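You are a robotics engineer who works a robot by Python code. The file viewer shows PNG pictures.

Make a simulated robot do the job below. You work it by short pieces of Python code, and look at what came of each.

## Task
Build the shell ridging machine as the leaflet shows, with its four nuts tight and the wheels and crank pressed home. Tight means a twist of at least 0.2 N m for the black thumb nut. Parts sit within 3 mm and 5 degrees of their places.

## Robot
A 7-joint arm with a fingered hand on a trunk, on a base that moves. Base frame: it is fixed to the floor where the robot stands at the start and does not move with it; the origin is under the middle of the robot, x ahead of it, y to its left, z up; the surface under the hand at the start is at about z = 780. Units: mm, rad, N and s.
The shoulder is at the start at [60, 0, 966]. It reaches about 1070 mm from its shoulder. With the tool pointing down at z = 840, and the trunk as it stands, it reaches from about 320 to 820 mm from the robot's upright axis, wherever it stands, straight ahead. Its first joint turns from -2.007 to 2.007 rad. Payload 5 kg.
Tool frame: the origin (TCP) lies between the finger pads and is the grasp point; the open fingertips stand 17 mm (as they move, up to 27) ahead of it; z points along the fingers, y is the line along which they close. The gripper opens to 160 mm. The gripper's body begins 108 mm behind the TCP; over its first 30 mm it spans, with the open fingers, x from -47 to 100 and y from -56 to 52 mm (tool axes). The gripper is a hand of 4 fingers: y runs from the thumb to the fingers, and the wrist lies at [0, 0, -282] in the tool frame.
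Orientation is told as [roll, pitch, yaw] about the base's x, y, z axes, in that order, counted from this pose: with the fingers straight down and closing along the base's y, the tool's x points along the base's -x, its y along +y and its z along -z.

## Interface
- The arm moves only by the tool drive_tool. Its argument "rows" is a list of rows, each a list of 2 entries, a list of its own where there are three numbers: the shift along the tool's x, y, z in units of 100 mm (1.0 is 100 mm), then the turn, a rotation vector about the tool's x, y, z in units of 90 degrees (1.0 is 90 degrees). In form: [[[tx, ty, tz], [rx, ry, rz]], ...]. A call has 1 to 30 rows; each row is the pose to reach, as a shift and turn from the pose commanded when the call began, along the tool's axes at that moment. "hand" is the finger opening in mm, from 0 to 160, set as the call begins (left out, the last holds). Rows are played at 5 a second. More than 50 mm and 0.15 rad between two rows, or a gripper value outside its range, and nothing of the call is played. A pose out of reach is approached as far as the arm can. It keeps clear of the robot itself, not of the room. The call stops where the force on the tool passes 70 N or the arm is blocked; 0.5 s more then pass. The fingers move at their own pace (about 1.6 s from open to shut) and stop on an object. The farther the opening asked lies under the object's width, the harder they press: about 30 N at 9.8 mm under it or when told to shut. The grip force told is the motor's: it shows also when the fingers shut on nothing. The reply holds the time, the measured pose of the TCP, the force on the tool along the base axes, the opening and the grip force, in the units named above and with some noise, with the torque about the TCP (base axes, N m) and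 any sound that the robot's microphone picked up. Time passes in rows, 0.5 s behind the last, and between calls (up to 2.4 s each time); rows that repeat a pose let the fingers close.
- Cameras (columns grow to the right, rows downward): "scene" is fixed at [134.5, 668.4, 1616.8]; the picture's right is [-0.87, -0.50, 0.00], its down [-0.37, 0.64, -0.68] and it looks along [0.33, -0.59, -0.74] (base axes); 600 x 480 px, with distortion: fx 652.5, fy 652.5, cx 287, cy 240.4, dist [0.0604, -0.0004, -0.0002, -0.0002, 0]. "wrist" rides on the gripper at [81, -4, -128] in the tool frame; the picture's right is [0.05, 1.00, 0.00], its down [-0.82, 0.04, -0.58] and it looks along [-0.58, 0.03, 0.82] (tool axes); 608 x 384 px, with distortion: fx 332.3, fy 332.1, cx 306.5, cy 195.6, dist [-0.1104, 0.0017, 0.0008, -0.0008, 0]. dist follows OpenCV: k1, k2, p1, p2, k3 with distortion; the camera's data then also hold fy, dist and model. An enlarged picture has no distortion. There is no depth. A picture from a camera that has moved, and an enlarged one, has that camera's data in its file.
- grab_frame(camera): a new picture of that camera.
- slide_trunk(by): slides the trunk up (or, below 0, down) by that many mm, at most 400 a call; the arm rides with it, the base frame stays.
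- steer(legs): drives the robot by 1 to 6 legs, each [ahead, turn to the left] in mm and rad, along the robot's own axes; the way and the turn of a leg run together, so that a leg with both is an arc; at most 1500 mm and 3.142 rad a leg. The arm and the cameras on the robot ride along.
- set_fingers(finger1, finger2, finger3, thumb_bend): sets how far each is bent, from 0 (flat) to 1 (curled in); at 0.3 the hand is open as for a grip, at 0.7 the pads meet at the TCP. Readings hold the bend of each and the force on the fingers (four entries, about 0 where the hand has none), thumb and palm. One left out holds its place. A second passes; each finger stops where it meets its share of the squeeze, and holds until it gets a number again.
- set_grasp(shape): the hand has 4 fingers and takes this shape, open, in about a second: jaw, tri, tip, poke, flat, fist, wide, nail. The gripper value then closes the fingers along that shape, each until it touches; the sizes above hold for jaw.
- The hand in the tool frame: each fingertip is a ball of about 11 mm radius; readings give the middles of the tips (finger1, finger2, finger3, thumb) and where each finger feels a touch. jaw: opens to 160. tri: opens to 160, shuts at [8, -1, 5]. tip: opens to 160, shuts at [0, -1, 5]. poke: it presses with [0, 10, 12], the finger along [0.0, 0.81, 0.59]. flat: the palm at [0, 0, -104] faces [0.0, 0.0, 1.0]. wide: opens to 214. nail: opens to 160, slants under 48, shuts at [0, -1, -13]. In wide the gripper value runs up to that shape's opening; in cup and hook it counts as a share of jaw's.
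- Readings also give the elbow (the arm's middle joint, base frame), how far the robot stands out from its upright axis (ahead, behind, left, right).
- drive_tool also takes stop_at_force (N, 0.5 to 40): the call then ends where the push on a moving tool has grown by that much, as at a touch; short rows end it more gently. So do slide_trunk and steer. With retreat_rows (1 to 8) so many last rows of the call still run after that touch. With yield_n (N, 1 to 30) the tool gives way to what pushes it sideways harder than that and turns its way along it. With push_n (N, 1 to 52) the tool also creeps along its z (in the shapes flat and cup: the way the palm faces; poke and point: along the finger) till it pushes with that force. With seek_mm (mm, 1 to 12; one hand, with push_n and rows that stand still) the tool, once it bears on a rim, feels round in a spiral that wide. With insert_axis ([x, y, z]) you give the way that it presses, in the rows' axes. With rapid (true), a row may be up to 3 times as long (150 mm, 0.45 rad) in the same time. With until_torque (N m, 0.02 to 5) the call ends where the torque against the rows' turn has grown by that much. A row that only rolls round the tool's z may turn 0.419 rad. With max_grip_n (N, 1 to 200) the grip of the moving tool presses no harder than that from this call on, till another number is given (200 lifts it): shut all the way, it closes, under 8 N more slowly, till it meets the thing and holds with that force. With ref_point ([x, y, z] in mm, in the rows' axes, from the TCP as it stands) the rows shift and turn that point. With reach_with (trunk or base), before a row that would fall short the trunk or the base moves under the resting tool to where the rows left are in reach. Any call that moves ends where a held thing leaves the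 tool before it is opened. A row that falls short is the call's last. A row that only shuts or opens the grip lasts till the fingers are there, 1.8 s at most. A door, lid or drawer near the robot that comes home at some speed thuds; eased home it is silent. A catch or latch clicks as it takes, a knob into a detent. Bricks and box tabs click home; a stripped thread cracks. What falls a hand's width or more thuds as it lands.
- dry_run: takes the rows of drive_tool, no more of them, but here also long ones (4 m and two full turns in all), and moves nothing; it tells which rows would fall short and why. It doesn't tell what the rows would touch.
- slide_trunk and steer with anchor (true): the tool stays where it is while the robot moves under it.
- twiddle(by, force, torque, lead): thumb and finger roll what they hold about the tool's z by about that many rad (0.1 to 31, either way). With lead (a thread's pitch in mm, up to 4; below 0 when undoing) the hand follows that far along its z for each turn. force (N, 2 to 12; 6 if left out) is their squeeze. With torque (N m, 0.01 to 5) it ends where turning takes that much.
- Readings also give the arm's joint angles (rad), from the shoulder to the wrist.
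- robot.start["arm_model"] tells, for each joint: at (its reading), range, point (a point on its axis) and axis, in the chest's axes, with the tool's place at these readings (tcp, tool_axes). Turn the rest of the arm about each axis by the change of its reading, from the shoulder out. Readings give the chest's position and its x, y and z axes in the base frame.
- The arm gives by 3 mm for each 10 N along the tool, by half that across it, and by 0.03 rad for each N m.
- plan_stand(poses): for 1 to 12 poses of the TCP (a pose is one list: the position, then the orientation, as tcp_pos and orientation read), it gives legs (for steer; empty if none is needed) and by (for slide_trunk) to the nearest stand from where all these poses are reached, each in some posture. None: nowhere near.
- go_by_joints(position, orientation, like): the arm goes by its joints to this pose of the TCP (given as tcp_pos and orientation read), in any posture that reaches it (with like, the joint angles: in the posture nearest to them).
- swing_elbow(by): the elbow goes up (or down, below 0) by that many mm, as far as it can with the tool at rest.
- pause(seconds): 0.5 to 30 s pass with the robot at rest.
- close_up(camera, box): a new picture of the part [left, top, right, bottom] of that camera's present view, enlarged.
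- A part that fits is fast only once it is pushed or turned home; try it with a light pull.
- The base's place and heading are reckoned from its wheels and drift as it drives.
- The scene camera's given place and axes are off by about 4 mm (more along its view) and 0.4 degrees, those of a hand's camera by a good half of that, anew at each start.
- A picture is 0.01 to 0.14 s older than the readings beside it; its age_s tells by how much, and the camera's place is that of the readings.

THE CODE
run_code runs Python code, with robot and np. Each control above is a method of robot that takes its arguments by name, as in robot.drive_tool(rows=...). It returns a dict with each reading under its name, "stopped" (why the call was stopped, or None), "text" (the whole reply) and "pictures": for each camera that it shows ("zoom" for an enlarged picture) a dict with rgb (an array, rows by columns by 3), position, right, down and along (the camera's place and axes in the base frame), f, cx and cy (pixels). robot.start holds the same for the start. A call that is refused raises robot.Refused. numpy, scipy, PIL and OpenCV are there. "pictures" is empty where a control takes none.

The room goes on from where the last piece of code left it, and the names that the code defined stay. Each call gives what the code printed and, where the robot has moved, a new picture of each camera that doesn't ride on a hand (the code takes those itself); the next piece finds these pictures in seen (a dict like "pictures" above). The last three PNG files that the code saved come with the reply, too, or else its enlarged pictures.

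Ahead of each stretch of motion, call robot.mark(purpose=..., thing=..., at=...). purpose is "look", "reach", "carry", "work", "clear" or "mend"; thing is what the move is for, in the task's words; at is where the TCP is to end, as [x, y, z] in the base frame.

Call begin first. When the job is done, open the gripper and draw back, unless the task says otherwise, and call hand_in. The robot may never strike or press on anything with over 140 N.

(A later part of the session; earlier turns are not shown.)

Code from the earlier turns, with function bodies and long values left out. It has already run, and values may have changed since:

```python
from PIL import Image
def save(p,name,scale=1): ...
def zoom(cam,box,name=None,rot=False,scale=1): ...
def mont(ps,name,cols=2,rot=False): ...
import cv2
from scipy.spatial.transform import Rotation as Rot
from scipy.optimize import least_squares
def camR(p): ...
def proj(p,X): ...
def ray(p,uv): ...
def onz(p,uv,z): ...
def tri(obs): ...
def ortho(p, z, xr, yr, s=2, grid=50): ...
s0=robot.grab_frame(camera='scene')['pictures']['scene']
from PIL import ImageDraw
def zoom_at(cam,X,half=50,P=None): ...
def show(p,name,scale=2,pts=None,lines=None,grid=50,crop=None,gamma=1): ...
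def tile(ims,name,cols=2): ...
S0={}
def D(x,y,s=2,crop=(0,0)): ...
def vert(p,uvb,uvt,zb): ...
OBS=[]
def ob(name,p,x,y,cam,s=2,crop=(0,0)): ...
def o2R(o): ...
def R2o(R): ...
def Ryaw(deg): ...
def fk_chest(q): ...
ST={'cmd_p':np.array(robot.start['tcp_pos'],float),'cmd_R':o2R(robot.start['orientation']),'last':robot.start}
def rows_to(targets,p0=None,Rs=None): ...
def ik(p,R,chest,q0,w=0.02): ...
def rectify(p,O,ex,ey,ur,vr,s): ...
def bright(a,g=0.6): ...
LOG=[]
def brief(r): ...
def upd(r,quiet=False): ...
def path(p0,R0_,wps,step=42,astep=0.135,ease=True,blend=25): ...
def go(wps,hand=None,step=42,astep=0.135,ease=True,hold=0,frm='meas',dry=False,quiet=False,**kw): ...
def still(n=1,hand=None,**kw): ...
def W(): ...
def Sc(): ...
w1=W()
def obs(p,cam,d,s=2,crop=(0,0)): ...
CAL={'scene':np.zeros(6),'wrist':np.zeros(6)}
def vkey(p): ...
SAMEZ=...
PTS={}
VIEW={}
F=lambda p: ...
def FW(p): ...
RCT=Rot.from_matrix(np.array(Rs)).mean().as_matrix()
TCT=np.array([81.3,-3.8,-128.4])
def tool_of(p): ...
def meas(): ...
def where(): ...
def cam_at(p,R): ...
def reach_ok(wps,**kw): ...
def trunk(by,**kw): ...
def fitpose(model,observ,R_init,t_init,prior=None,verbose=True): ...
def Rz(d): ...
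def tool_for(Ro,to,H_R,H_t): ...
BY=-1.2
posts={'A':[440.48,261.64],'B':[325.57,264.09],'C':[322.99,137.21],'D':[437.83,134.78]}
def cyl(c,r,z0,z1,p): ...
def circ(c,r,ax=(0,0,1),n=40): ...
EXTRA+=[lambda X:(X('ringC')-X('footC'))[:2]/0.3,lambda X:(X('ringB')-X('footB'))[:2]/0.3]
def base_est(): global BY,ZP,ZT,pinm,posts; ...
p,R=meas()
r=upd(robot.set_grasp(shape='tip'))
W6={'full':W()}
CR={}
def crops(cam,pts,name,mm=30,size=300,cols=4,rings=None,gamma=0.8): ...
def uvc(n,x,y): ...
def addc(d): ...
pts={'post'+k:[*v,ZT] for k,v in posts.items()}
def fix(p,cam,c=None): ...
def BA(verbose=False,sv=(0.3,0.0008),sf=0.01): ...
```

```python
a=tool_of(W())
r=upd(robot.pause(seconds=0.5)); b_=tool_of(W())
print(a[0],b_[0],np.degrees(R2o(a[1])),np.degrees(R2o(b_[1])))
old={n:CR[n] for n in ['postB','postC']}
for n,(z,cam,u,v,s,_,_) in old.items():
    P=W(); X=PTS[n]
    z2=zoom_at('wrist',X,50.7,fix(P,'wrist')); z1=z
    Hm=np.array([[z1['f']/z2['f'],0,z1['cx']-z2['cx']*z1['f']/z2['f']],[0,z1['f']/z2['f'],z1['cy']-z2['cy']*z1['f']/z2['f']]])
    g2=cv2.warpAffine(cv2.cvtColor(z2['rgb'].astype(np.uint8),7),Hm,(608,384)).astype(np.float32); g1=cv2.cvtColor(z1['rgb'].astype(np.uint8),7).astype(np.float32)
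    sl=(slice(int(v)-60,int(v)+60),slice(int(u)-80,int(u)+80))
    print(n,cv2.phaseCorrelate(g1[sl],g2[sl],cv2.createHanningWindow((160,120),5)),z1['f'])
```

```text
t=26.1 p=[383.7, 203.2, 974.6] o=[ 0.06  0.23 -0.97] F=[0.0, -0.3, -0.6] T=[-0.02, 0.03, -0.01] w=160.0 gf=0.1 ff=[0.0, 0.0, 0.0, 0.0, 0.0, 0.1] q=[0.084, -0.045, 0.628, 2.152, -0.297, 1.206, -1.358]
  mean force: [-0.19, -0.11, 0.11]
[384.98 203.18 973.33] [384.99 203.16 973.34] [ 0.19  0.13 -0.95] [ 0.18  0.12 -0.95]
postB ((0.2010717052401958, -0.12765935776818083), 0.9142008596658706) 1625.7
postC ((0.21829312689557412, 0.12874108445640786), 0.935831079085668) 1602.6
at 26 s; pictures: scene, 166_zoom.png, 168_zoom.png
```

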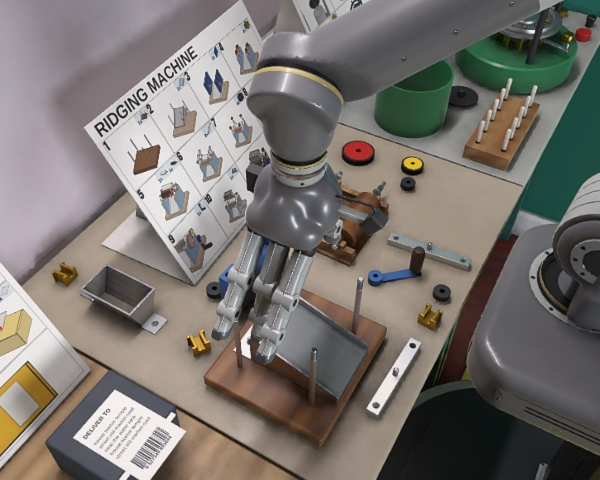

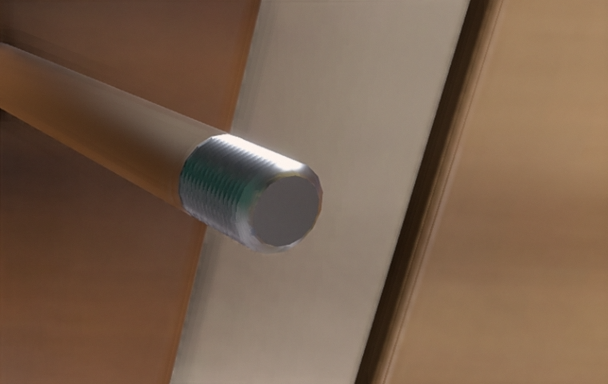

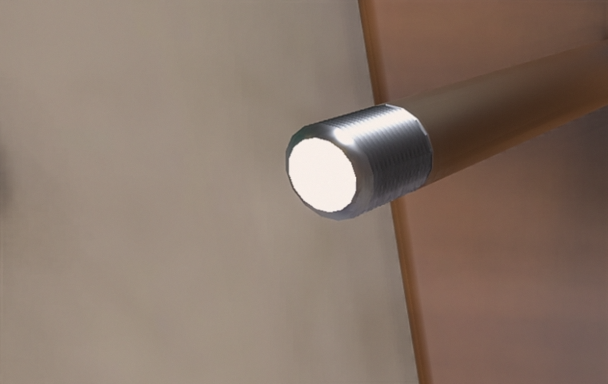

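```python
ALLR=[robot.start]+LOG
def reading_for(p):
    t,R=tool_of(p)
    c=[r for r in ALLR if np.linalg.norm(np.array(r['tcp_pos'])-t)<3.5]
    return np.mean([r['tcp_pos'] for r in c],0),o2R(np.mean([r['orientation'] for r in c],0))
import copy
OBS_given=list(OBS)
def restamp(p,a=1.,b=1.):
    t0,R0_=tool_of(p); t,R=reading_for(p)
    t=t0+a*(t-t0); R=R0_@Rot.from_rotvec(b*Rot.from_matrix(R0_.T@R).as_rotvec()).as_matrix()
    q=dict(p); q['position']=t+R@TCT; q['right'],q['down'],q['along']=RCT@R.T; return q
for v in sorted({vkey(o[2]) for o in OBS if o[1]=='wrist'}):
    p=[o[2] for o in OBS if o[1]=='wrist' and vkey(o[2])==v][0]; t0,R0_=tool_of(p); t,R=reading_for(p); print(t0,t-t0,np.degrees(Rot.from_matrix(R@R0_.T).as_rotvec()))
for a,b_ in [(0,0),(0.5,0),(1,0),(0.5,0.5),(1,1)]:
    OBS[:]=[(n,c,restamp(p,a,b_) if c=='wrist' else p,uv) for n,c,p,uv in OBS_given]
    print('---',a,b_);BA(a==1,sf=1e-5)
```

```text
[ 281.65 -217.18  913.57] [ 0.35 -0.42 -0.87] [ 0.02 -0.02 -0.05]
[375.54  20.9  973.85] [-1.34  0.4  -0.65] [-0.1   0.13 -0.16]
[382.77 203.09 864.36] [-0.57 -0.69 -0.66] [-0.17  0.08 -0.14]
[384.98 203.18 973.33] [-1.31  0.02  1.23] [-0.04  0.08 -0.  ]
[ 428.23  -78.51 1051.54] [-0.93 -0.29  0.06] [0.06 0.09 0.03]
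[ 544.91   16.32 1087.33] [ 1.79  0.18 -0.53] [-0.01 -0.13  0.02]
--- 0 0
scene [0.56 0.86 8.8 ] [-0.28 -0.12 -0.34] sd [1.45 1.94 2.46] 
wrist [ 0.15  0.29 -1.94] [-0.31  0.04 -0.29] sd [0.54 1.59 2.3 ] [0.06 0.07 0.08] 
focal% [ 0. -0.] [0. 0.] rms 0.179 cost 48.4
bad [('f1_bot', 'wrist', 0.7), ('f1_b1', 'wrist', 0.63), ('f1_bot', 'wrist', 0.62), ('hop_t2', 'wrist', 0.39), ('f1_c4', 'wrist', 0.38)]
--- 0.5 0
scene [0.66 1.18 7.81] [-0.26 -0.09 -0.28] sd [1.39 1.92 2.37] 
wrist [ 0.56  0.46 -1.47] [-0.34  0.02 -0.22] sd [0.51 1.58 2.28] [0.06 0.07 0.08] 
focal% [ 0. -0.] [0. 0.] rms 0.181 cost 38.3
bad [('f1_bot', 'wrist', 0.67), ('f1_bot', 'wrist', 0.64), ('f1_b1', 'wrist', 0.62), ('hop_c1', 'wrist', 0.47), ('hop_c2', 'wrist', 0.43)]
--- 1 0
scene [1.03 1.42 6.31] [-0.24 -0.04 -0.21] sd [1.37 1.91 2.32] 
wrist [ 1.    0.64 -0.91] [-0.36 -0.01 -0.15] sd [0.5  1.58 2.27] [0.06 0.07 0.07] 
focal% [ 0. -0.] [0. 0.] rms 0.189 cost 39.2
[ 280.9 -136.4 1041.2] [-0.14  0.03 -0.15] [0.   0.01 0.  ]
[ 293.1   21.9 1101.8] [-0.21  0.01  0.08] [0.01 0.02 0.02]
[300.1 199.6 991.6] [0.02 0.11 0.22] [-0.03  0.02  0.02]
[ 302.6  200.3 1103.1] [ 0.01 -0.33  0.04] [-0.01  0.01 -0.06]
[ 362.6  -29.1 1179.9] [0.23 0.13 0.25] [-0.02 -0.06  0.01]
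[ 465.7   12.4 1215.4] [ 0.12  0.01 -0.54] [ 0.04 -0.01 -0.01]
bad [('f1_bot', 'wrist', 0.66), ('f1_bot', 'wrist', 0.65), ('f1_b1', 'wrist', 0.62), ('hop_c1', 'wrist', 0.58), ('hop_c2', 'wrist', 0.55)]
--- 0.5 0.5
scene [0.49 1.17 7.6 ] [-0.25 -0.09 -0.27] sd [1.38 1.92 2.34] 
wrist [ 0.61  0.44 -1.35] [-0.32 -0.01 -0.21] sd [0.5  1.58 2.28] [0.06 0.07 0.08] 
focal% [-0. -0.] [0. 0.] rms 0.176 cost 36.9
bad [('f1_bot', 'wrist', 0.63), ('f1_b1', 'wrist', 0.63), ('f1_bot', 'wrist', 0.62), ('hop_t2', 'wrist', 0.39), ('L_BR', 'wrist', 0.39)]
--- 1 1
scene [0.76 1.33 5.51] [-0.23 -0.03 -0.18] sd [1.38 1.91 2.31] 
wrist [ 1.14  0.71 -0.79] [-0.31 -0.08 -0.12] sd [0.5  1.58 2.27] [0.06 0.07 0.07] 
focal% [-0. -0.] [0. 0.] rms 0.181 cost 41.0
[ 280.9 -136.5 1041.3] [-0.14 -0.04 -0.14] [-0.    0.01  0.01]
[ 293.3   22.3 1101.9] [-0.16  0.03  0.16] [ 0.03 -0.02  0.09]
[300.3 200.2 991.8] [-0.    0.08  0.21] [-0.03 -0.03  0.04]
[ 302.8  200.4 1103.3] [ 0.03 -0.28  0.02] [ 0.    0.03 -0.09]
[ 362.7  -29.3 1180. ] [0.18 0.3  0.21] [ 0.   -0.03 -0.01]
[ 465.4   12.4 1215.2] [ 0.11 -0.07 -0.68] [-0.01  0.03 -0.04]
bad [('f1_b1', 'wrist', 0.62), ('f1_bot', 'wrist', 0.61), ('f1_bot', 'wrist', 0.57), ('red', 'wrist', 0.43), ('hop_t2', 'wrist', 0.42)]
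at 26 s; pictures: none, as the robot has not moved
```

```python
AB=(0.7,0.5)
OBS[:]=[(n,c,restamp(p,*AB) if c=='wrist' else p,uv) for n,c,p,uv in OBS_given]
VIEW.clear(); BA(True,sf=1e-5); base_est()
def stamp(p):
    r=ST['last']; t0,R0_=tool_of(p); t,R=np.array(r['tcp_pos']),o2R(r['orientation'])
    if np.linalg.norm(t-t0)>4: print('stamp: reading and camera differ',t-t0); return p
    t=t0+AB[0]*(t-t0); R=R0_@Rot.from_rotvec(AB[1]*Rot.from_matrix(R0_.T@R).as_rotvec()).as_matrix()
    q=dict(p); q['position']=t+R@TCT; q['right'],q['down'],q['along']=RCT@R.T; return q
def W(): return stamp(robot.grab_frame(camera='wrist')['pictures']['wrist'])
def zoom(cam,box):
    p=robot.close_up(camera=cam,box=[int(b) for b in box])['pictures']['zoom']
    return stamp(p) if cam=='wrist' else p
_BA=BA
def BA(verbose=False): _BA(verbose,sv=(0.35,0.0007),sf=1e-5)
c1=(PTS['f1_hL']+PTS['f1_hR'])/2; v=PTS['f1_hL']-PTS['f1_hR']; y1=np.degrees(np.arctan2(v[1],v[0]))-90; print(c1,y1,np.linalg.norm(v),np.linalg.norm(PTS['f1_c1']-PTS['f1_c3']))
g=c1+[0,0,-6.5]
robot.mark(purpose='reach',thing='first side frame',at=list(map(float,g)))
wps=[([490,130,972],Ryaw(y1)),(g+[0,0,70],Ryaw(y1)),(g,Ryaw(y1),25)]
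if reach_ok(wps): go(wps,hand=160); where()
W7={'full':W()}; show(W7['full'],'a.png',grid=0)
```

```text
scene [0.62 1.25 6.98] [-0.24 -0.07 -0.24] sd [1.37 1.91 2.32] 
wrist [ 0.8   0.54 -1.14] [-0.33 -0.02 -0.18] sd [0.49 1.58 2.27] [0.06 0.07 0.07] 
focal% [ 0. -0.] [0. 0.] rms 0.178 cost 35.9
[ 280.8 -136.3 1041.5] [-0.08  0.01 -0.12] [0.   0.01 0.  ]
[ 293.6   22.  1102. ] [-0.09 -0.16  0.07] [ 0.   -0.02  0.05]
[300.4 200.1 991.9] [-0.13  0.17  0.35] [-0.03  0.01  0.03]
[ 303.1  200.4 1102.8] [ 0.03 -0.22 -0.21] [ 0.    0.03 -0.07]
[ 362.9  -29.1 1179.9] [0.12 0.11 0.2 ] [-0.01 -0.03  0.  ]
[ 465.    12.3 1215.4] [ 0.17  0.09 -0.28] [ 0.03  0.01 -0.03]
bad [('f1_bot', 'wrist', 0.63), ('f1_bot', 'wrist', 0.62), ('f1_b1', 'wrist', 0.62), ('hop_c1', 'wrist', 0.42), ('L_BR', 'wrist', 0.4)]
{'A': array([441.13, 263.69]), 'B': array([325.52, 265.89]), 'C': array([323.11, 138.22]), 'D': array([438.63, 136.08])} 939.2661773149259 806.9080438780419 [447.69 199.76 806.91] -1.0886370450371832 115.58514879264996 127.65888667410168
[506.06 121.74 880.69] -4.071186234945841 115.41885792795729 139.12835816761094
t=28.8 p=[503.3, 121.2, 874.9] o=[-0.11  0.   -4.13] F=[0.6, -0.5, 0.3] T=[0.0, 0.01, 0.0] w=160.0 gf=0.1 ff=[0.1, 0.0, 0.0, 0.1, 0.0, 0.0] q=[0.143, 0.314, 0.473, 2.042, -0.45, 0.963, -1.309]
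  joints allow a turn about the tool's z of: [6.283, -2.094]
at [503.8  121.82 875.05] [-0.02 -0.   -4.13]
at 29 s; pictures: scene, a.png
```

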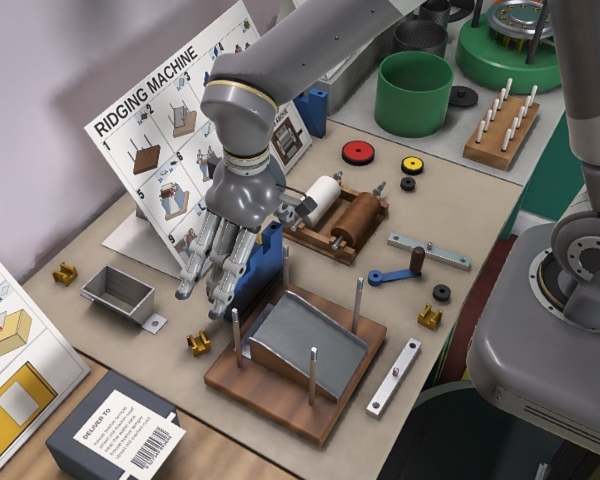

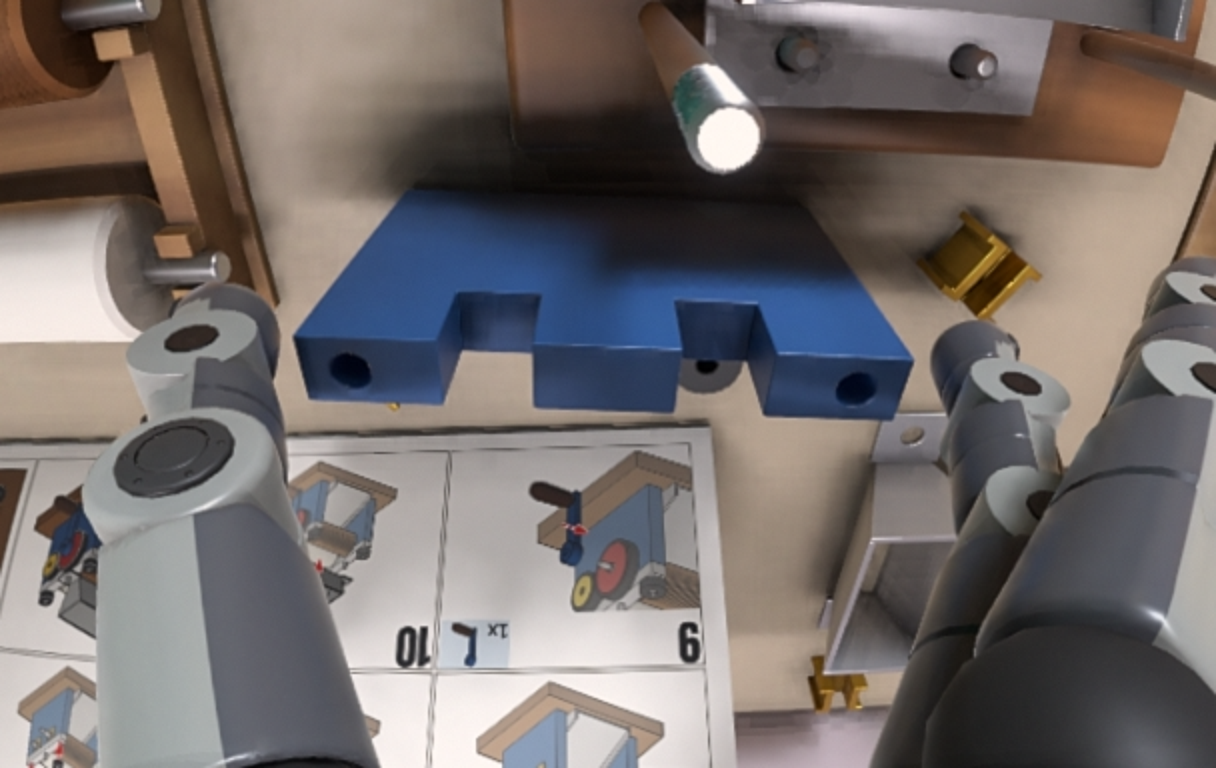

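```python
pts={n:PTS[n] for n in ['f1_hL','f1_hR','f1_c1','f1_c2','f1_c3','f1_c4','f1_bot','postD','nutA','hop_h1','L_g2']}
pts['f1_bot2']=np.r_[PTS['f1_c2'][:2],PTS['f1_bot'][2]]
def crops(cam,pts,name,mm=30,size=300,cols=4,rings=None,gamma=0.8):
    P=W() if cam=='wrist' else Sc(); ims=[]; CR.clear()
    for n,X in pts.items():
        X=np.asarray(X,float); Pf=fix(P,cam); d=(X-Pf['position'])@camR(Pf)[2]
        half=max(P['rgb'].shape[1]/12,mm*P['f']/d*0.85)
        z=zoom_at(cam,X,half,Pf); zf=fix(z,cam); u,v=proj(zf,X)[0]; s=size/(mm*z['f']/d)
        M=np.array([[s,0,size/2-s*u],[0,s,size/2-s*v]])
        a=cv2.warpAffine(np.asarray(z['rgb']).astype(np.uint8),M,(size,size),flags=cv2.INTER_CUBIC); a=bright(a,gamma)
        im=Image.fromarray(a);dr=ImageDraw.Draw(im,'RGBA');c=size/2
        for (x0,y0,x1,y1) in [(c-8,c,c-2,c),(c+2,c,c+8,c),(c,c-8,c,c-2),(c,c+2,c,c+8)]: dr.line([(x0,y0),(x1,y1)],fill=(255,0,0,255))
        if rings and n in rings:
            for L in rings[n]:
                q=proj(zf,L); dr.line([(s*(a_-u)+c,s*(b_-v)+c) for a_,b_ in q],fill=(0,255,0,220))
        dr.text((3,3),n,fill=(255,255,0,255)); k=len(ims)
        CR[n]=(z,cam,u,v,s,(k%cols)*size+c,(k//cols)*size+c); ims.append(im)
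    tile(ims,name,cols)
crops('wrist',pts,'a.png',mm=20,gamma=0.6)
```

```text
at 29 s; pictures: a.png
```

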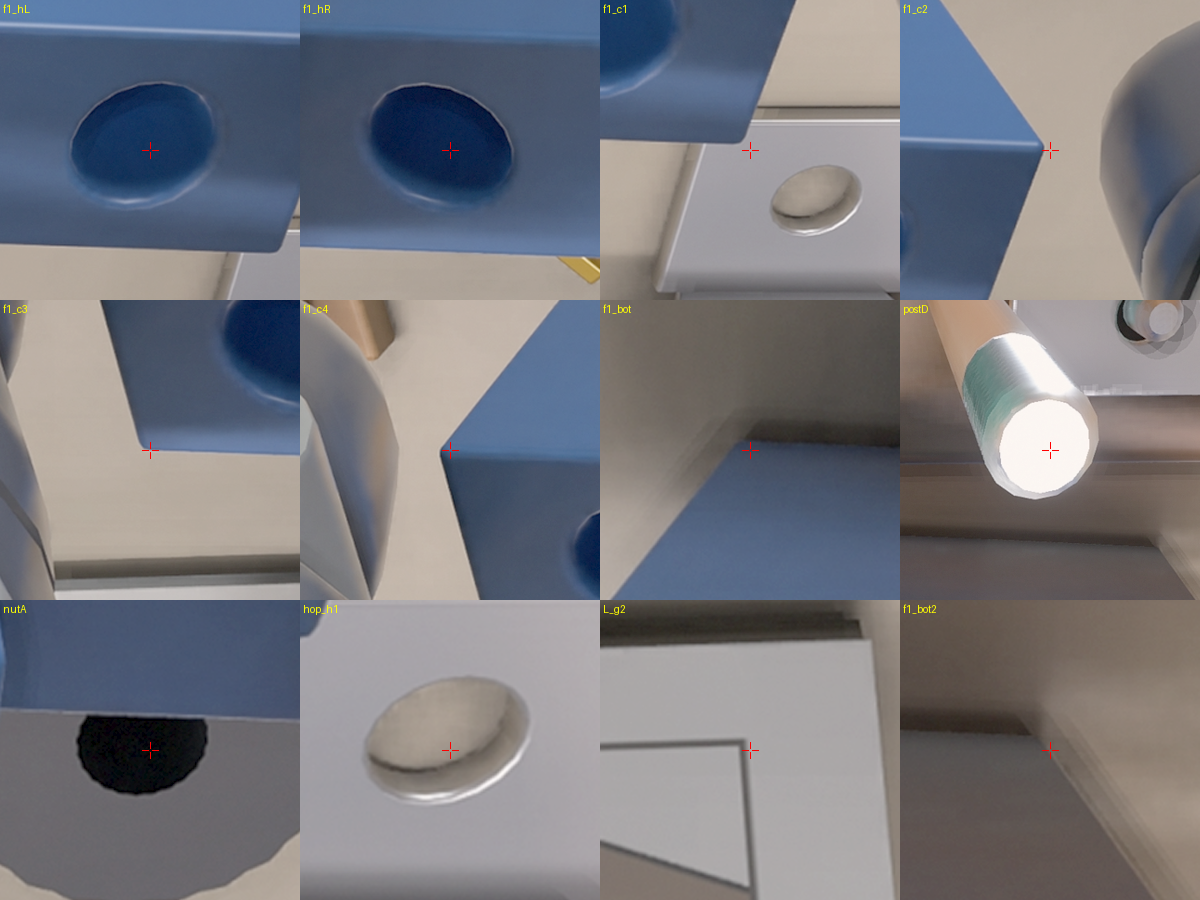

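```python
addc({'f1_hL':(143,146),'f1_hR':(441,147),'f1_c1':(744,144),'f1_c2':(1045,145),'f1_c3':(143,450),'f1_c4':(439,451),'f1_bot':(741,441),'postD':(1044,446),'nutA':(142,741),'hop_h1':(448,741),'L_g2':(743,741)})
BA(); base_est()
c1=(PTS['f1_hL']+PTS['f1_hR'])/2; v=PTS['f1_hL']-PTS['f1_hR']; y1=np.degrees(np.arctan2(v[1],v[0]))-90; print(c1,y1,VIEW[vkey(CR['f1_hL'][0])])
g=c1+[0,0,-6]
go([(g+[0.3,0,0],Ryaw(y1))],hand=150,hold=1); where()
r=still(5,hand=125,max_grip_n=28); print(r['fingertips']); where()
W8={'full':W()}; show(W8['full'],'a.png',grid=0)
```

```text
scene [0.86 1.14 7.23] [-0.26 -0.07 -0.25] sd [1.36 1.92 2.3 ] 
wrist [ 0.71  0.53 -1.34] [-0.29 -0.01 -0.2 ] sd [0.51 1.58 2.28] [0.05 0.07 0.08] 
focal% [ 0. -0.] [0. 0.] rms 0.183 cost 41.4
bad [('f1_bot', 'wrist', 0.78), ('f1_b1', 'wrist', 0.63), ('f1_bot', 'wrist', 0.6), ('hop_c1', 'wrist', 0.44), ('hop_t2', 'wrist', 0.43)]
{'A': array([441.04, 263.4 ]), 'B': array([325.46, 265.64]), 'C': array([323.03, 138.02]), 'D': array([438.52, 135.84])} 939.5251025927636 807.2365446177328 [447.61 199.49 807.24] -1.1037347386946406 115.5504459926971 127.6131738602241
[505.95 121.49 881.01] -4.112481766103841 [ 0.33  0.14  0.13  0.   -0.   -0.  ]
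t=29.7 p=[506.2, 121.9, 874.1] o=[-0.11  0.   -4.13] F=[-0.4, -0.3, 1.6] T=[-0.03, 0.02, 0.01] w=155.5 gf=20.0 ff=[0.1, 0.6, 0.1, 0.0, 0.7, 0.0] q=[0.143, 0.321, 0.471, 2.035, -0.454, 0.965, -1.311]
  touch: [-, [0.3, 69.5, 2.9], -, [-0.6, -71.7, -5.1]] | joints allow a turn about the tool's z of: [6.283, -2.094]
at [506.73 121.73 874.15] [-0.   -0.02 -4.07]
t=31.0 p=[508.6, 122.3, 875.0] o=[ 0.57  0.   -4.24] F=[-0.7, 1.0, 0.5] T=[0.35, -0.02, 0.01] w=151.4 gf=27.7 ff=[0.1, 22.5, 0.1, 0.1, 21.8, 0.0] q=[0.15, 0.321, 0.475, 2.037, -0.442, 0.958, -1.321]
  mean force: [-0.33, -0.31, 0.27] | touch: [-, [-0.3, 69.3, 6.7], -, [-0.1, -71.1, -3.5]] | joints allow a turn about the tool's z of: [6.283, -2.094]
[[30.8, 96.1, 4.1], [-0.3, 75.5, 10.1], [-29.9, 99.4, 2.5], [-0.2, -81.1, 6.8]]
at [508.39 122.16 874.81] [ 0.61 -0.   -4.2 ]
at 31 s; pictures: scene, a.png
```

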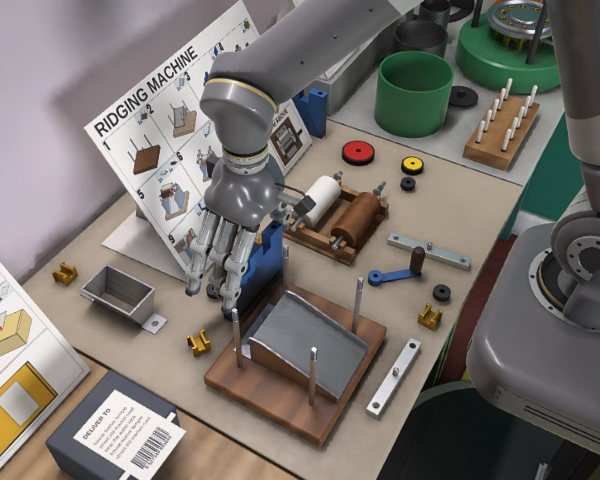

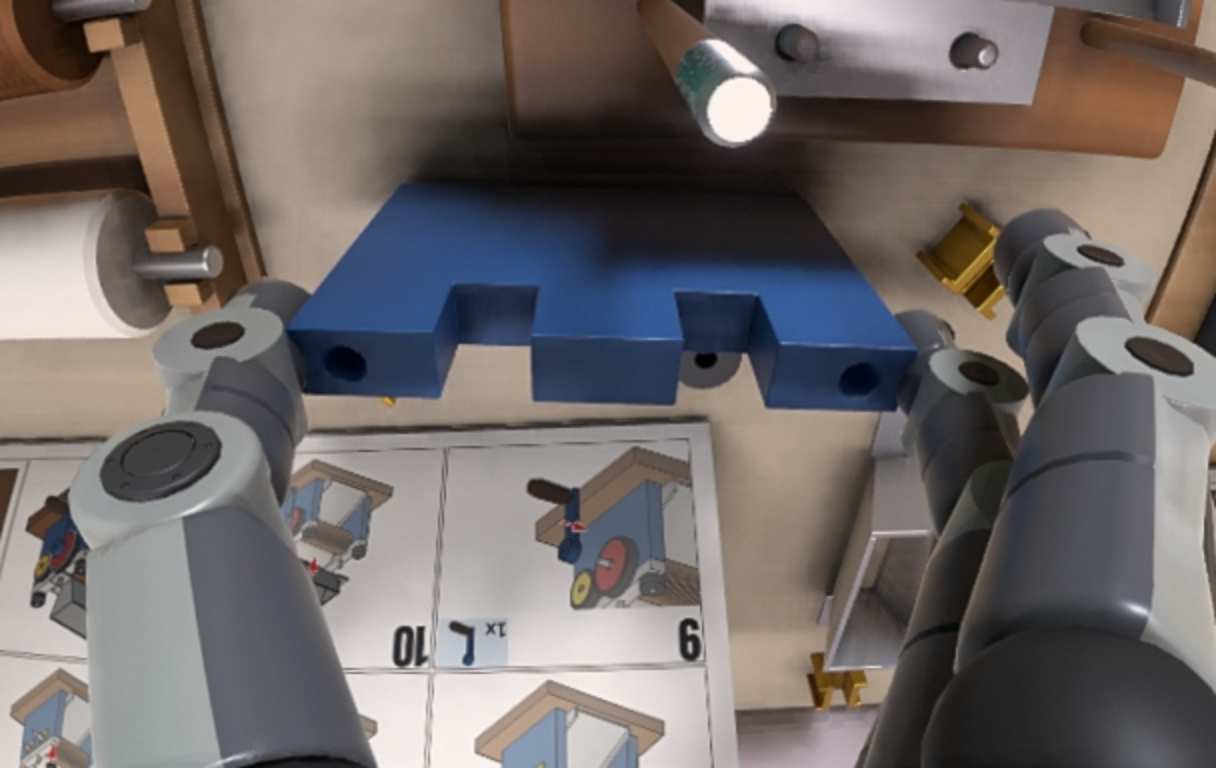

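```python
robot.mark(purpose='carry',thing='first side frame',at=[383,264.5,900])
p,R=meas()
r=go([(p+[0,0,25],Ryaw(y1))],step=12,hold=2); print(r['fingertips']); where()
W8={'full':W()}; show(W8['full'],'a.png',grid=0)
```

```text
t=32.1 p=[506.7, 121.0, 899.4] o=[-0.92  0.17 -4.13] F=[0.5, 0.9, -6.2] T=[0.03, 0.0, 0.01] w=151.8 gf=28.1 ff=[0.0, 20.7, 0.0, 0.0, 20.5, 0.0] q=[0.141, 0.281, 0.476, 2.009, -0.468, 1.047, -1.342]
  mean force: [-0.09, -0.4, -5.87] | touch: [-, [-0.6, 68.0, 7.8], -, [-0.9, -71.9, 3.1]] | joints allow a turn about the tool's z of: [4.538, -2.094]
[[30.2, 94.8, 4.6], [0.1, 74.9, 10.2], [-29.6, 99.0, 4.3], [-0.2, -82.6, 6.9]]
at [506.73 120.69 899.49] [-0.94  0.11 -4.13]
at 32 s; pictures: scene, a.png
```

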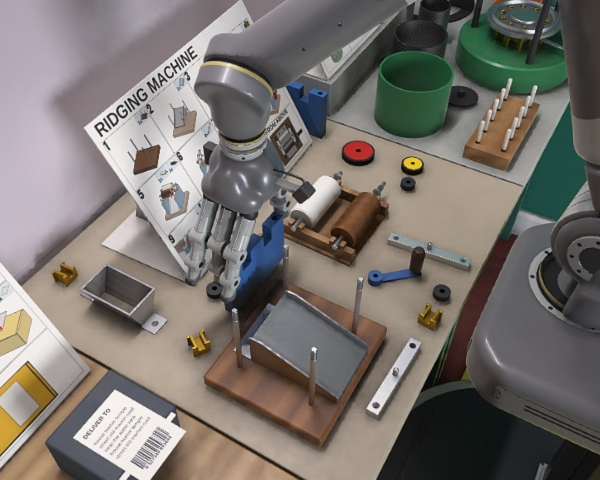

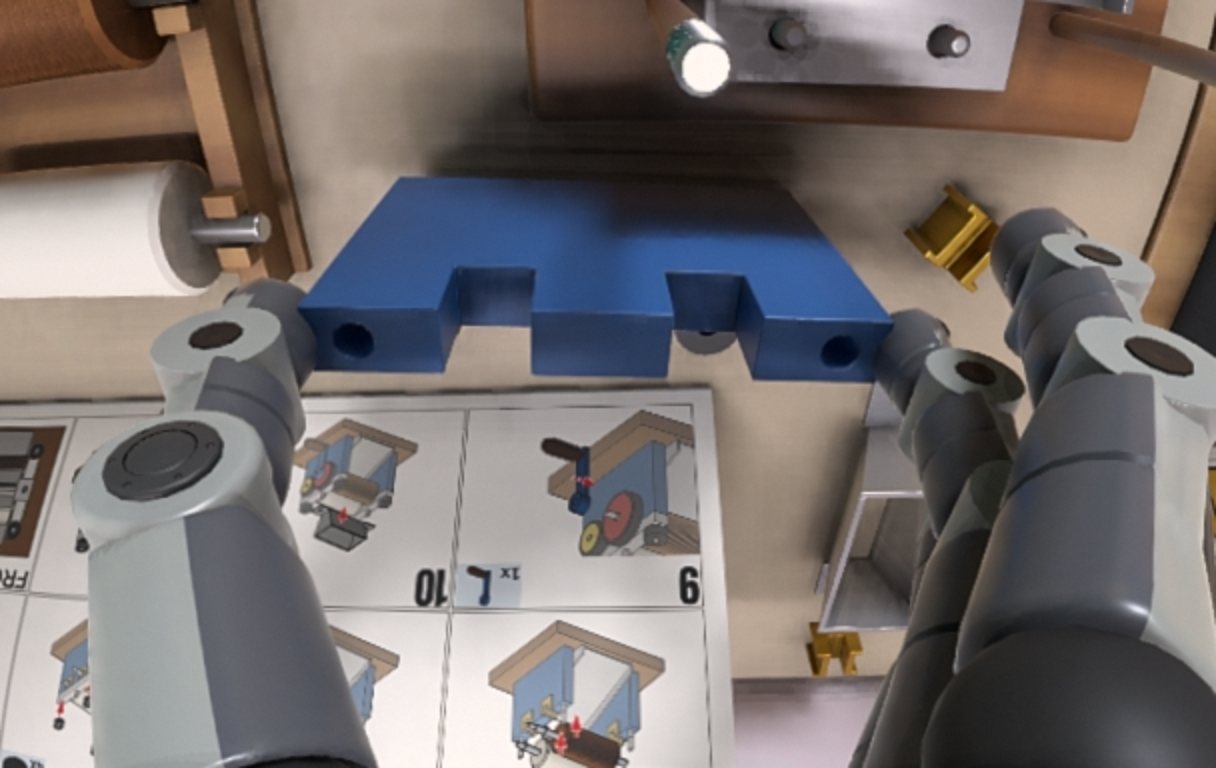

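```python
robot.mark(purpose='mend',thing='first side frame',at=[506,121,884])
p,R=meas()
r=go([(p+[0,0,-22],Ryaw(y1))],step=5,ease=False,stop_at_force=5); print(r['fingertips']); where()
W8={'full':W()}; show(W8['full'],'a.png',grid=0)
S0['p8']=zoom('scene',[160,180,320,308]); show(S0['p8'],'b.png')
```

```text
t=33.6 p=[506.4, 121.2, 887.3] o=[-0.11 -0.23 -4.18] F=[0.3, -0.1, -4.5] T=[0.03, 0.02, -0.04] w=151.4 gf=28.3 ff=[0.1, 21.2, 0.1, 0.1, 21.0, 0.0] q=[0.147, 0.297, 0.475, 2.028, -0.45, 0.997, -1.33]
  STOPPED: stopped in row 5: the force on the tool changed by as much as was asked; the commanded pose now lies on the row's line, as far along as the tool got
  touch: [-, [0.6, 67.6, 8.4], -, [0.3, -72.6, 4.4]] | joints allow a turn about the tool's z of: [6.283, -2.094] | stopped in row 5: the force on the tool changed by as much as was asked; the commanded pose now lies on the row's line, as far along as the tool got
[[30.2, 94.8, 4.6], [-0.2, 74.0, 9.2], [-29.6, 99.0, 4.3], [-0.2, -82.6, 6.9]]
at [506.64 121.48 886.95] [-0.09 -0.19 -4.17]
at 34 s; pictures: scene, a.png, b.png
```

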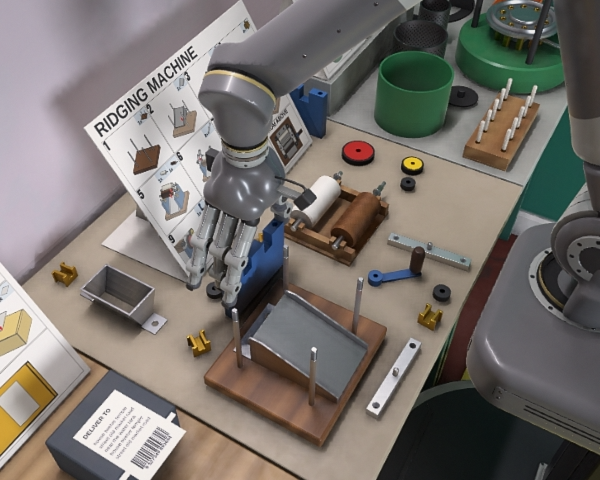

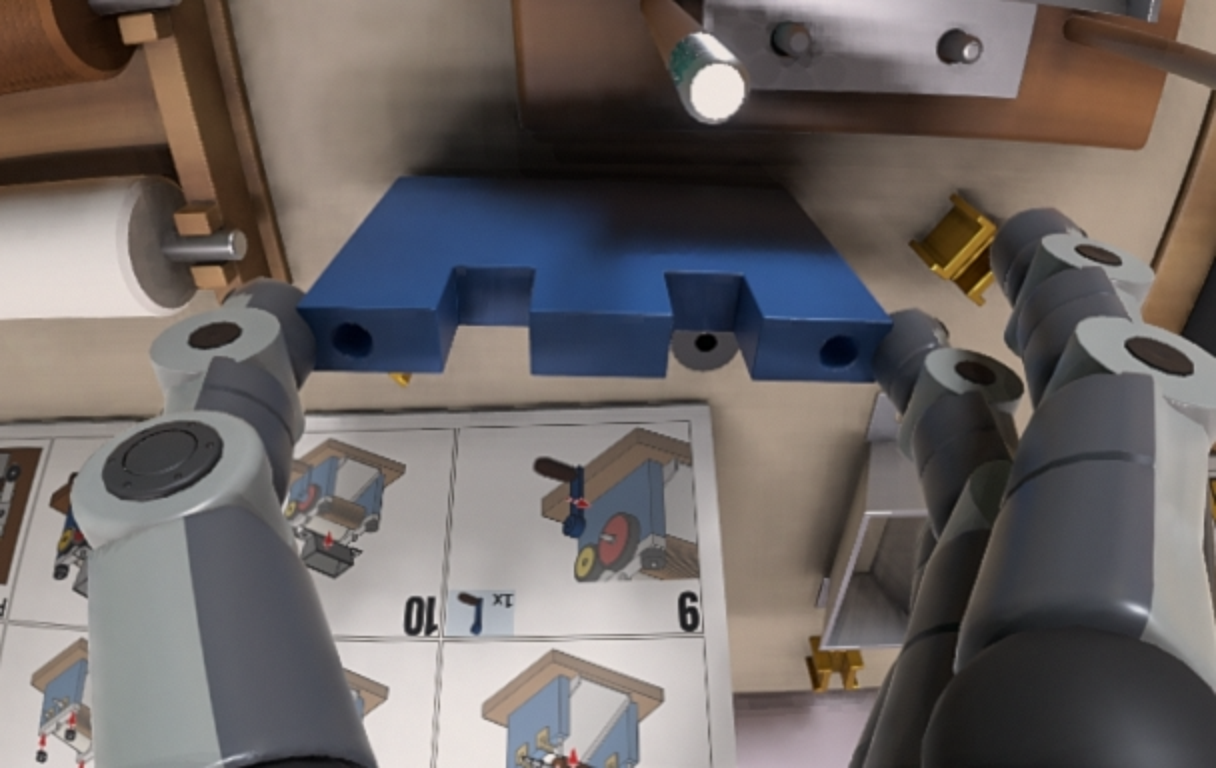

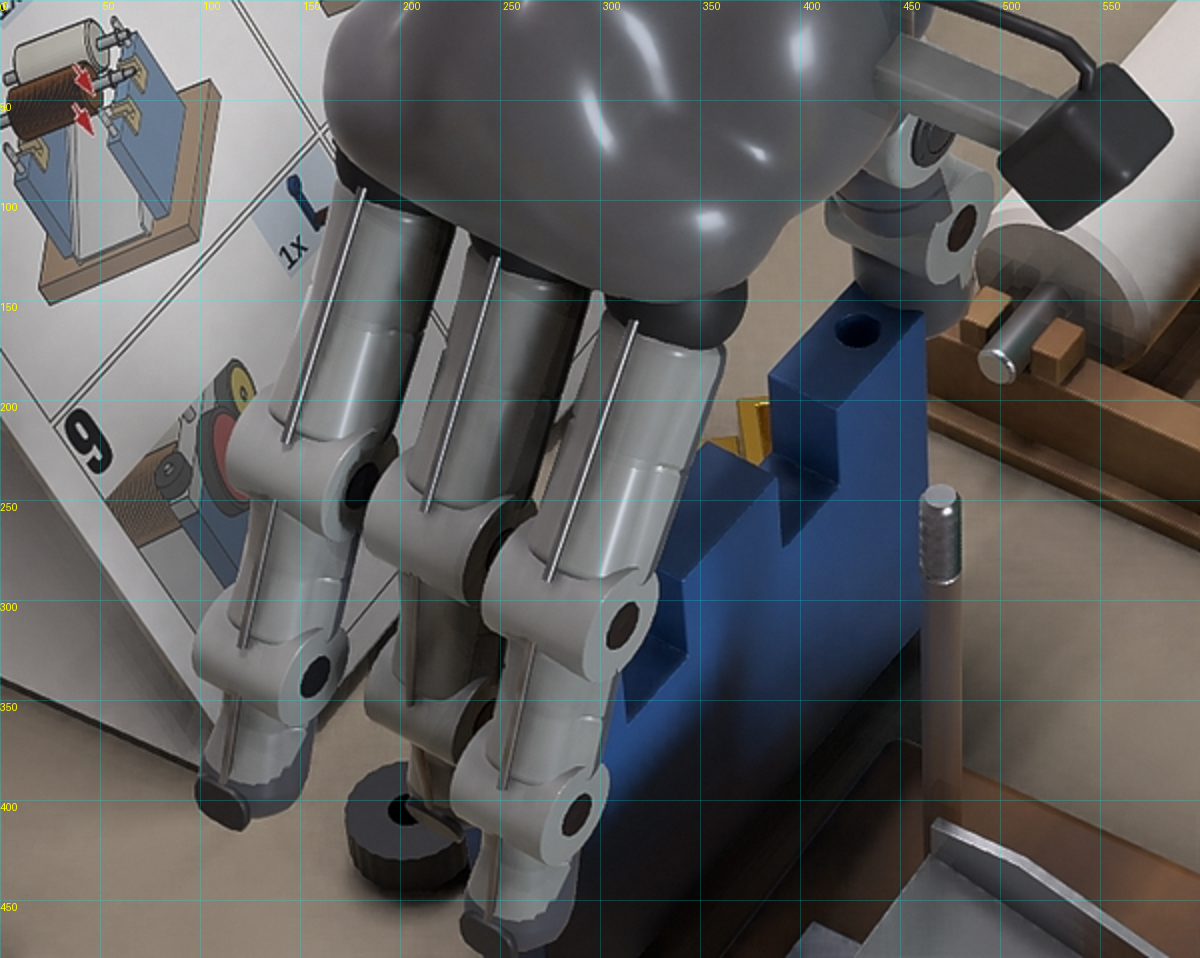

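```python
p,R=meas()
go([(p+[0,0,-2],Ryaw(y1))],quiet=True,hold=0)
still(3,hand=160)
w1s=restamp(w1,*AB); t1,R1=tool_of(w1s)
for n,a,b_ in [('thPIP',(911,390),(112,477)),('thDIP',(908,545),(209,342)),('f1PIP',(308,609),(1172,359)),('f1DIP',(262,783),(1062,246))]:
    X,res=tri([(F(S0['hand1']),D(*a)),(FW(w1s),D(*b_))]); print(n,R1.T@(X-t1),res)
def wtool():
    q=fix(cam_at([0,0,0],np.eye(3)),'wrist'); return q
def onx(uv,x,p=None):
    p=p or wtool(); v=ray(p,uv); o=np.array(p['position']); return o+v*(x-o[0])/v[0]
for op,tp,td,fp,fd in [(160,(165,458),(187,339),(1147,352),(1074,249)),(134,(112,477),(209,342),(1172,359),(1062,246)),(122,(112,473),(236,342),(1167,359),(1042,243)),(91,(120,473),(285,345),(1136,348),(984,234))]:
    print(op,onx(D(*tp),14),onx(D(*td),13),onx(D(*fp),43),onx(D(*fd),42))
```

```text
t=36.1 p=[506.6, 120.0, 886.3] o=[ 0.11  0.   -4.35] F=[-0.2, -0.3, -0.9] T=[0.0, -0.03, 0.06] w=159.8 gf=0.1 ff=[0.0, 0.0, 0.0, 0.0, 0.6, 0.1] q=[0.152, 0.298, 0.475, 2.03, -0.442, 0.991, -1.339]
  mean force: [0.29, -0.55, -0.54] | touch: [-, -, -, [0.3, -73.5, 5.9]] | joints allow a turn about the tool's z of: [6.283, -2.094]
thPIP [ 16.83 -72.35 -62.81] [0.53 0.53]
thDIP [ 14.06 -79.6  -21.12] [0.12 0.12]
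f1PIP [ 42.4   74.51 -60.84] [0.06 0.06]
f1DIP [ 41.74  82.19 -20.37] [0.25 0.25]
160 [ 14.   -69.7  -55.47] [ 13.   -86.36 -18.4 ] [ 43.    70.31 -60.26] [ 42.    83.92 -21.27]
134 [ 14.   -75.94 -60.43] [ 13.   -81.04 -19.3 ] [ 43.    73.47 -61.69] [ 42.    81.94 -20.3 ]
122 [ 14.   -76.49 -59.56] [ 13.   -75.37 -18.99] [ 43.    72.54 -61.78] [ 42.    78.03 -19.73]
91 [ 14.   -75.16 -59.45] [ 13.   -64.82 -19.54] [ 43.    69.13 -59.36] [ 42.    67.13 -17.72]
at 36 s; pictures: scene
```

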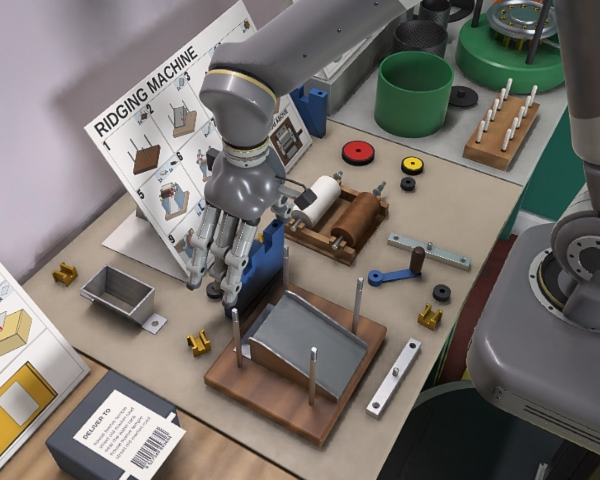

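```python
p,R=meas()
robot.mark(purpose='mend',thing='first side frame',at=[505,111,853])
go([(p+[0,-1.5,6],Ryaw(y1),6),([506,118,965],Ryaw(y1))],quiet=True)
upd(robot.set_grasp(shape='jaw'),True)
wps=[([505.5,111,962],Ryaw(y1-90))]
if reach_ok(wps): r=go(wps,hand=38,hold=1); where(); print(r['fingertips'])
W9={'full':W()}; show(W9['full'],'a.png',grid=0)
S0['p9']=zoom('scene',[190,100,390,260]); show(S0['p9'],'b.png')
```

```text
t=42.0 p=[507.2, 109.6, 961.1] o=[ -0.11   0.   -94.37] F=[-0.5, 0.8, -0.7] T=[-0.03, 0.04, -0.02] w=37.8 gf=0.0 ff=[0.1, 0.0, 0.0, 0.0, 0.1, 0.0] q=[0.033, 0.175, 0.305, 1.946, -0.396, 1.215, 0.038]
  joints allow a turn about the tool's z of: [2.967, -3.142]
at [506.85 109.89 961.29] [ -0.11  -0.08 -94.23]
[[30.2, 28.2, 7.0], [-0.4, 29.3, 6.8], [-30.7, 30.0, 7.6], [0.6, -31.9, 4.3]]
at 42 s; pictures: scene, a.png, b.png
```

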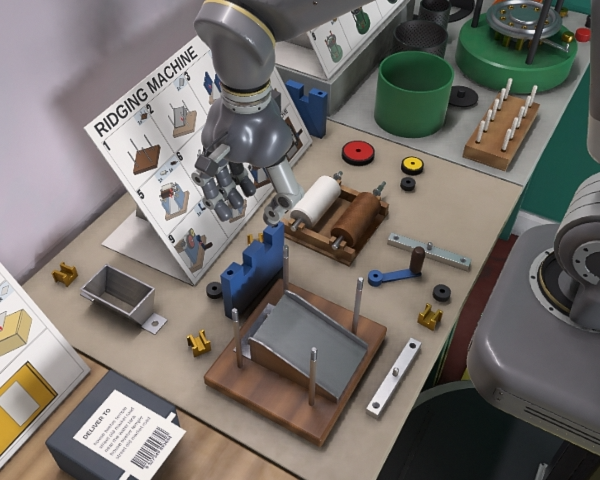

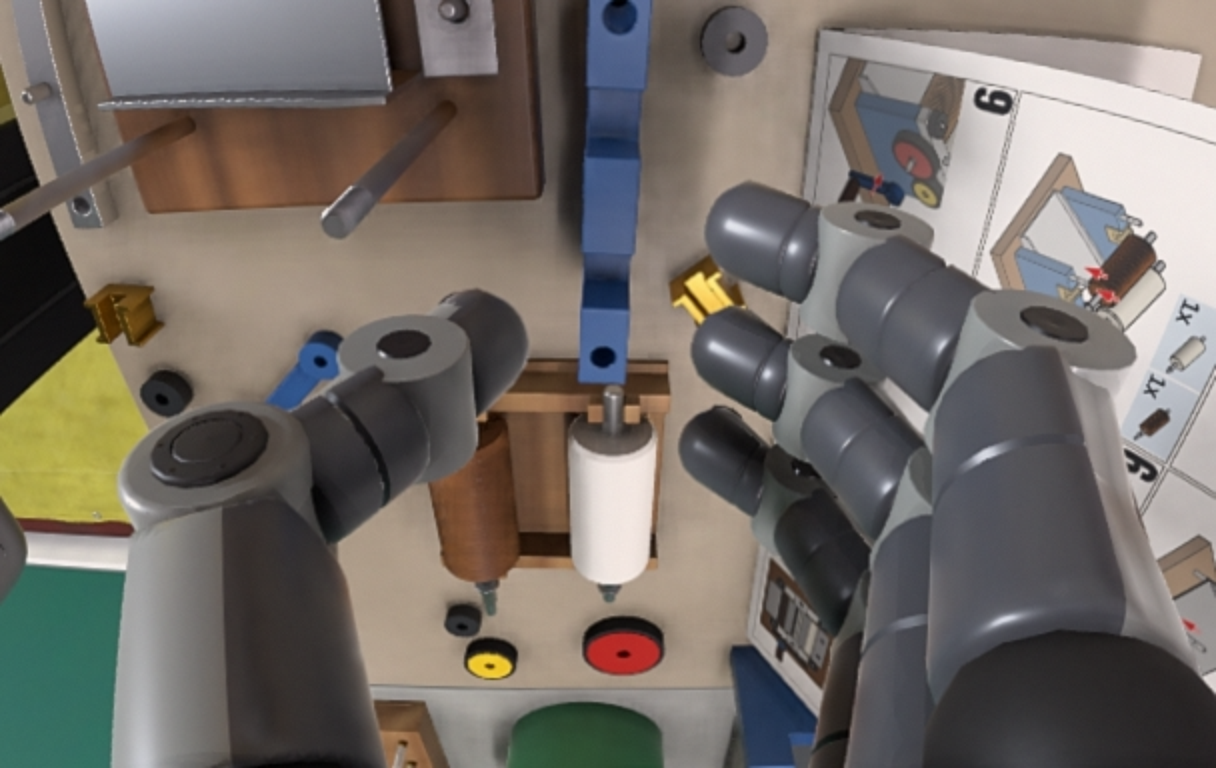

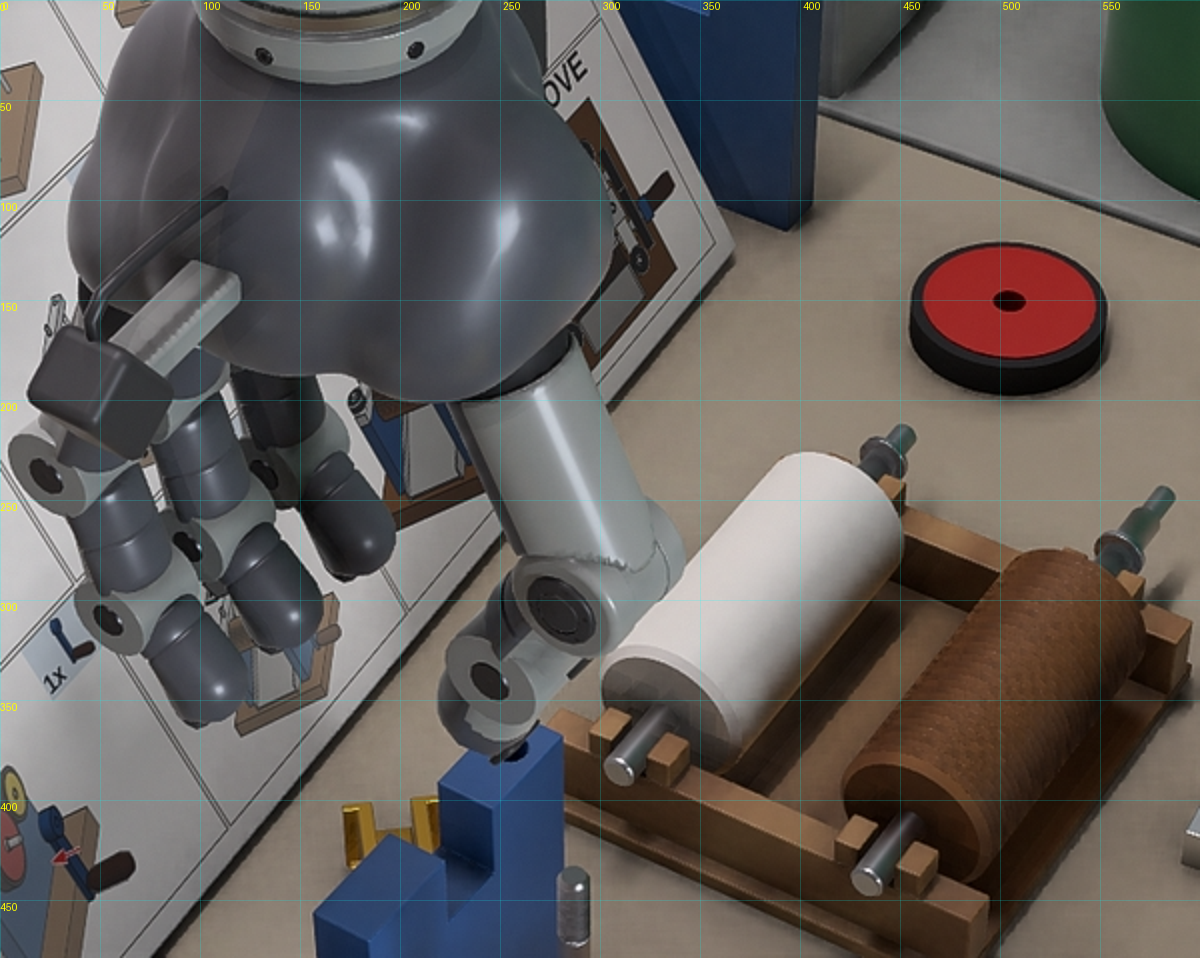

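```python
print('thumb',onx(D(208,447),16.5),onx(D(404,344),14),'finger',onx(D(1053,323),42.4),onx(D(878,220),42))
ZTAB=PTS['f1_bot'][2]; print('table',ZTAB)
s0f=F(s0)
pts={'g_hL':PTS['f1_hL'],'g_hR':PTS['f1_hR']}
for n in ['postD','nutA','nutB','red','yel','crank_h','L_g2']: pts[n]=PTS[n]
pts['nutC']=onz(s0f,(442,290),PTS['nutA'][2]); pts['bar1_h1']=onz(s0f,(412,345),PTS['bar2_h1'][2]); pts['pin2']=onz(F(S0['A']),D(876,168),ZP+14.4)
crops('wrist',pts,'a.png',mm=24,gamma=0.6)
```

```text
thumb [ 16.5  -61.73 -55.2 ] [ 14.   -40.67 -19.28] finger [ 42.4   60.32 -52.62] [ 42.    47.48 -14.72]
table 782.0522431070153
at 42 s; pictures: a.png
```

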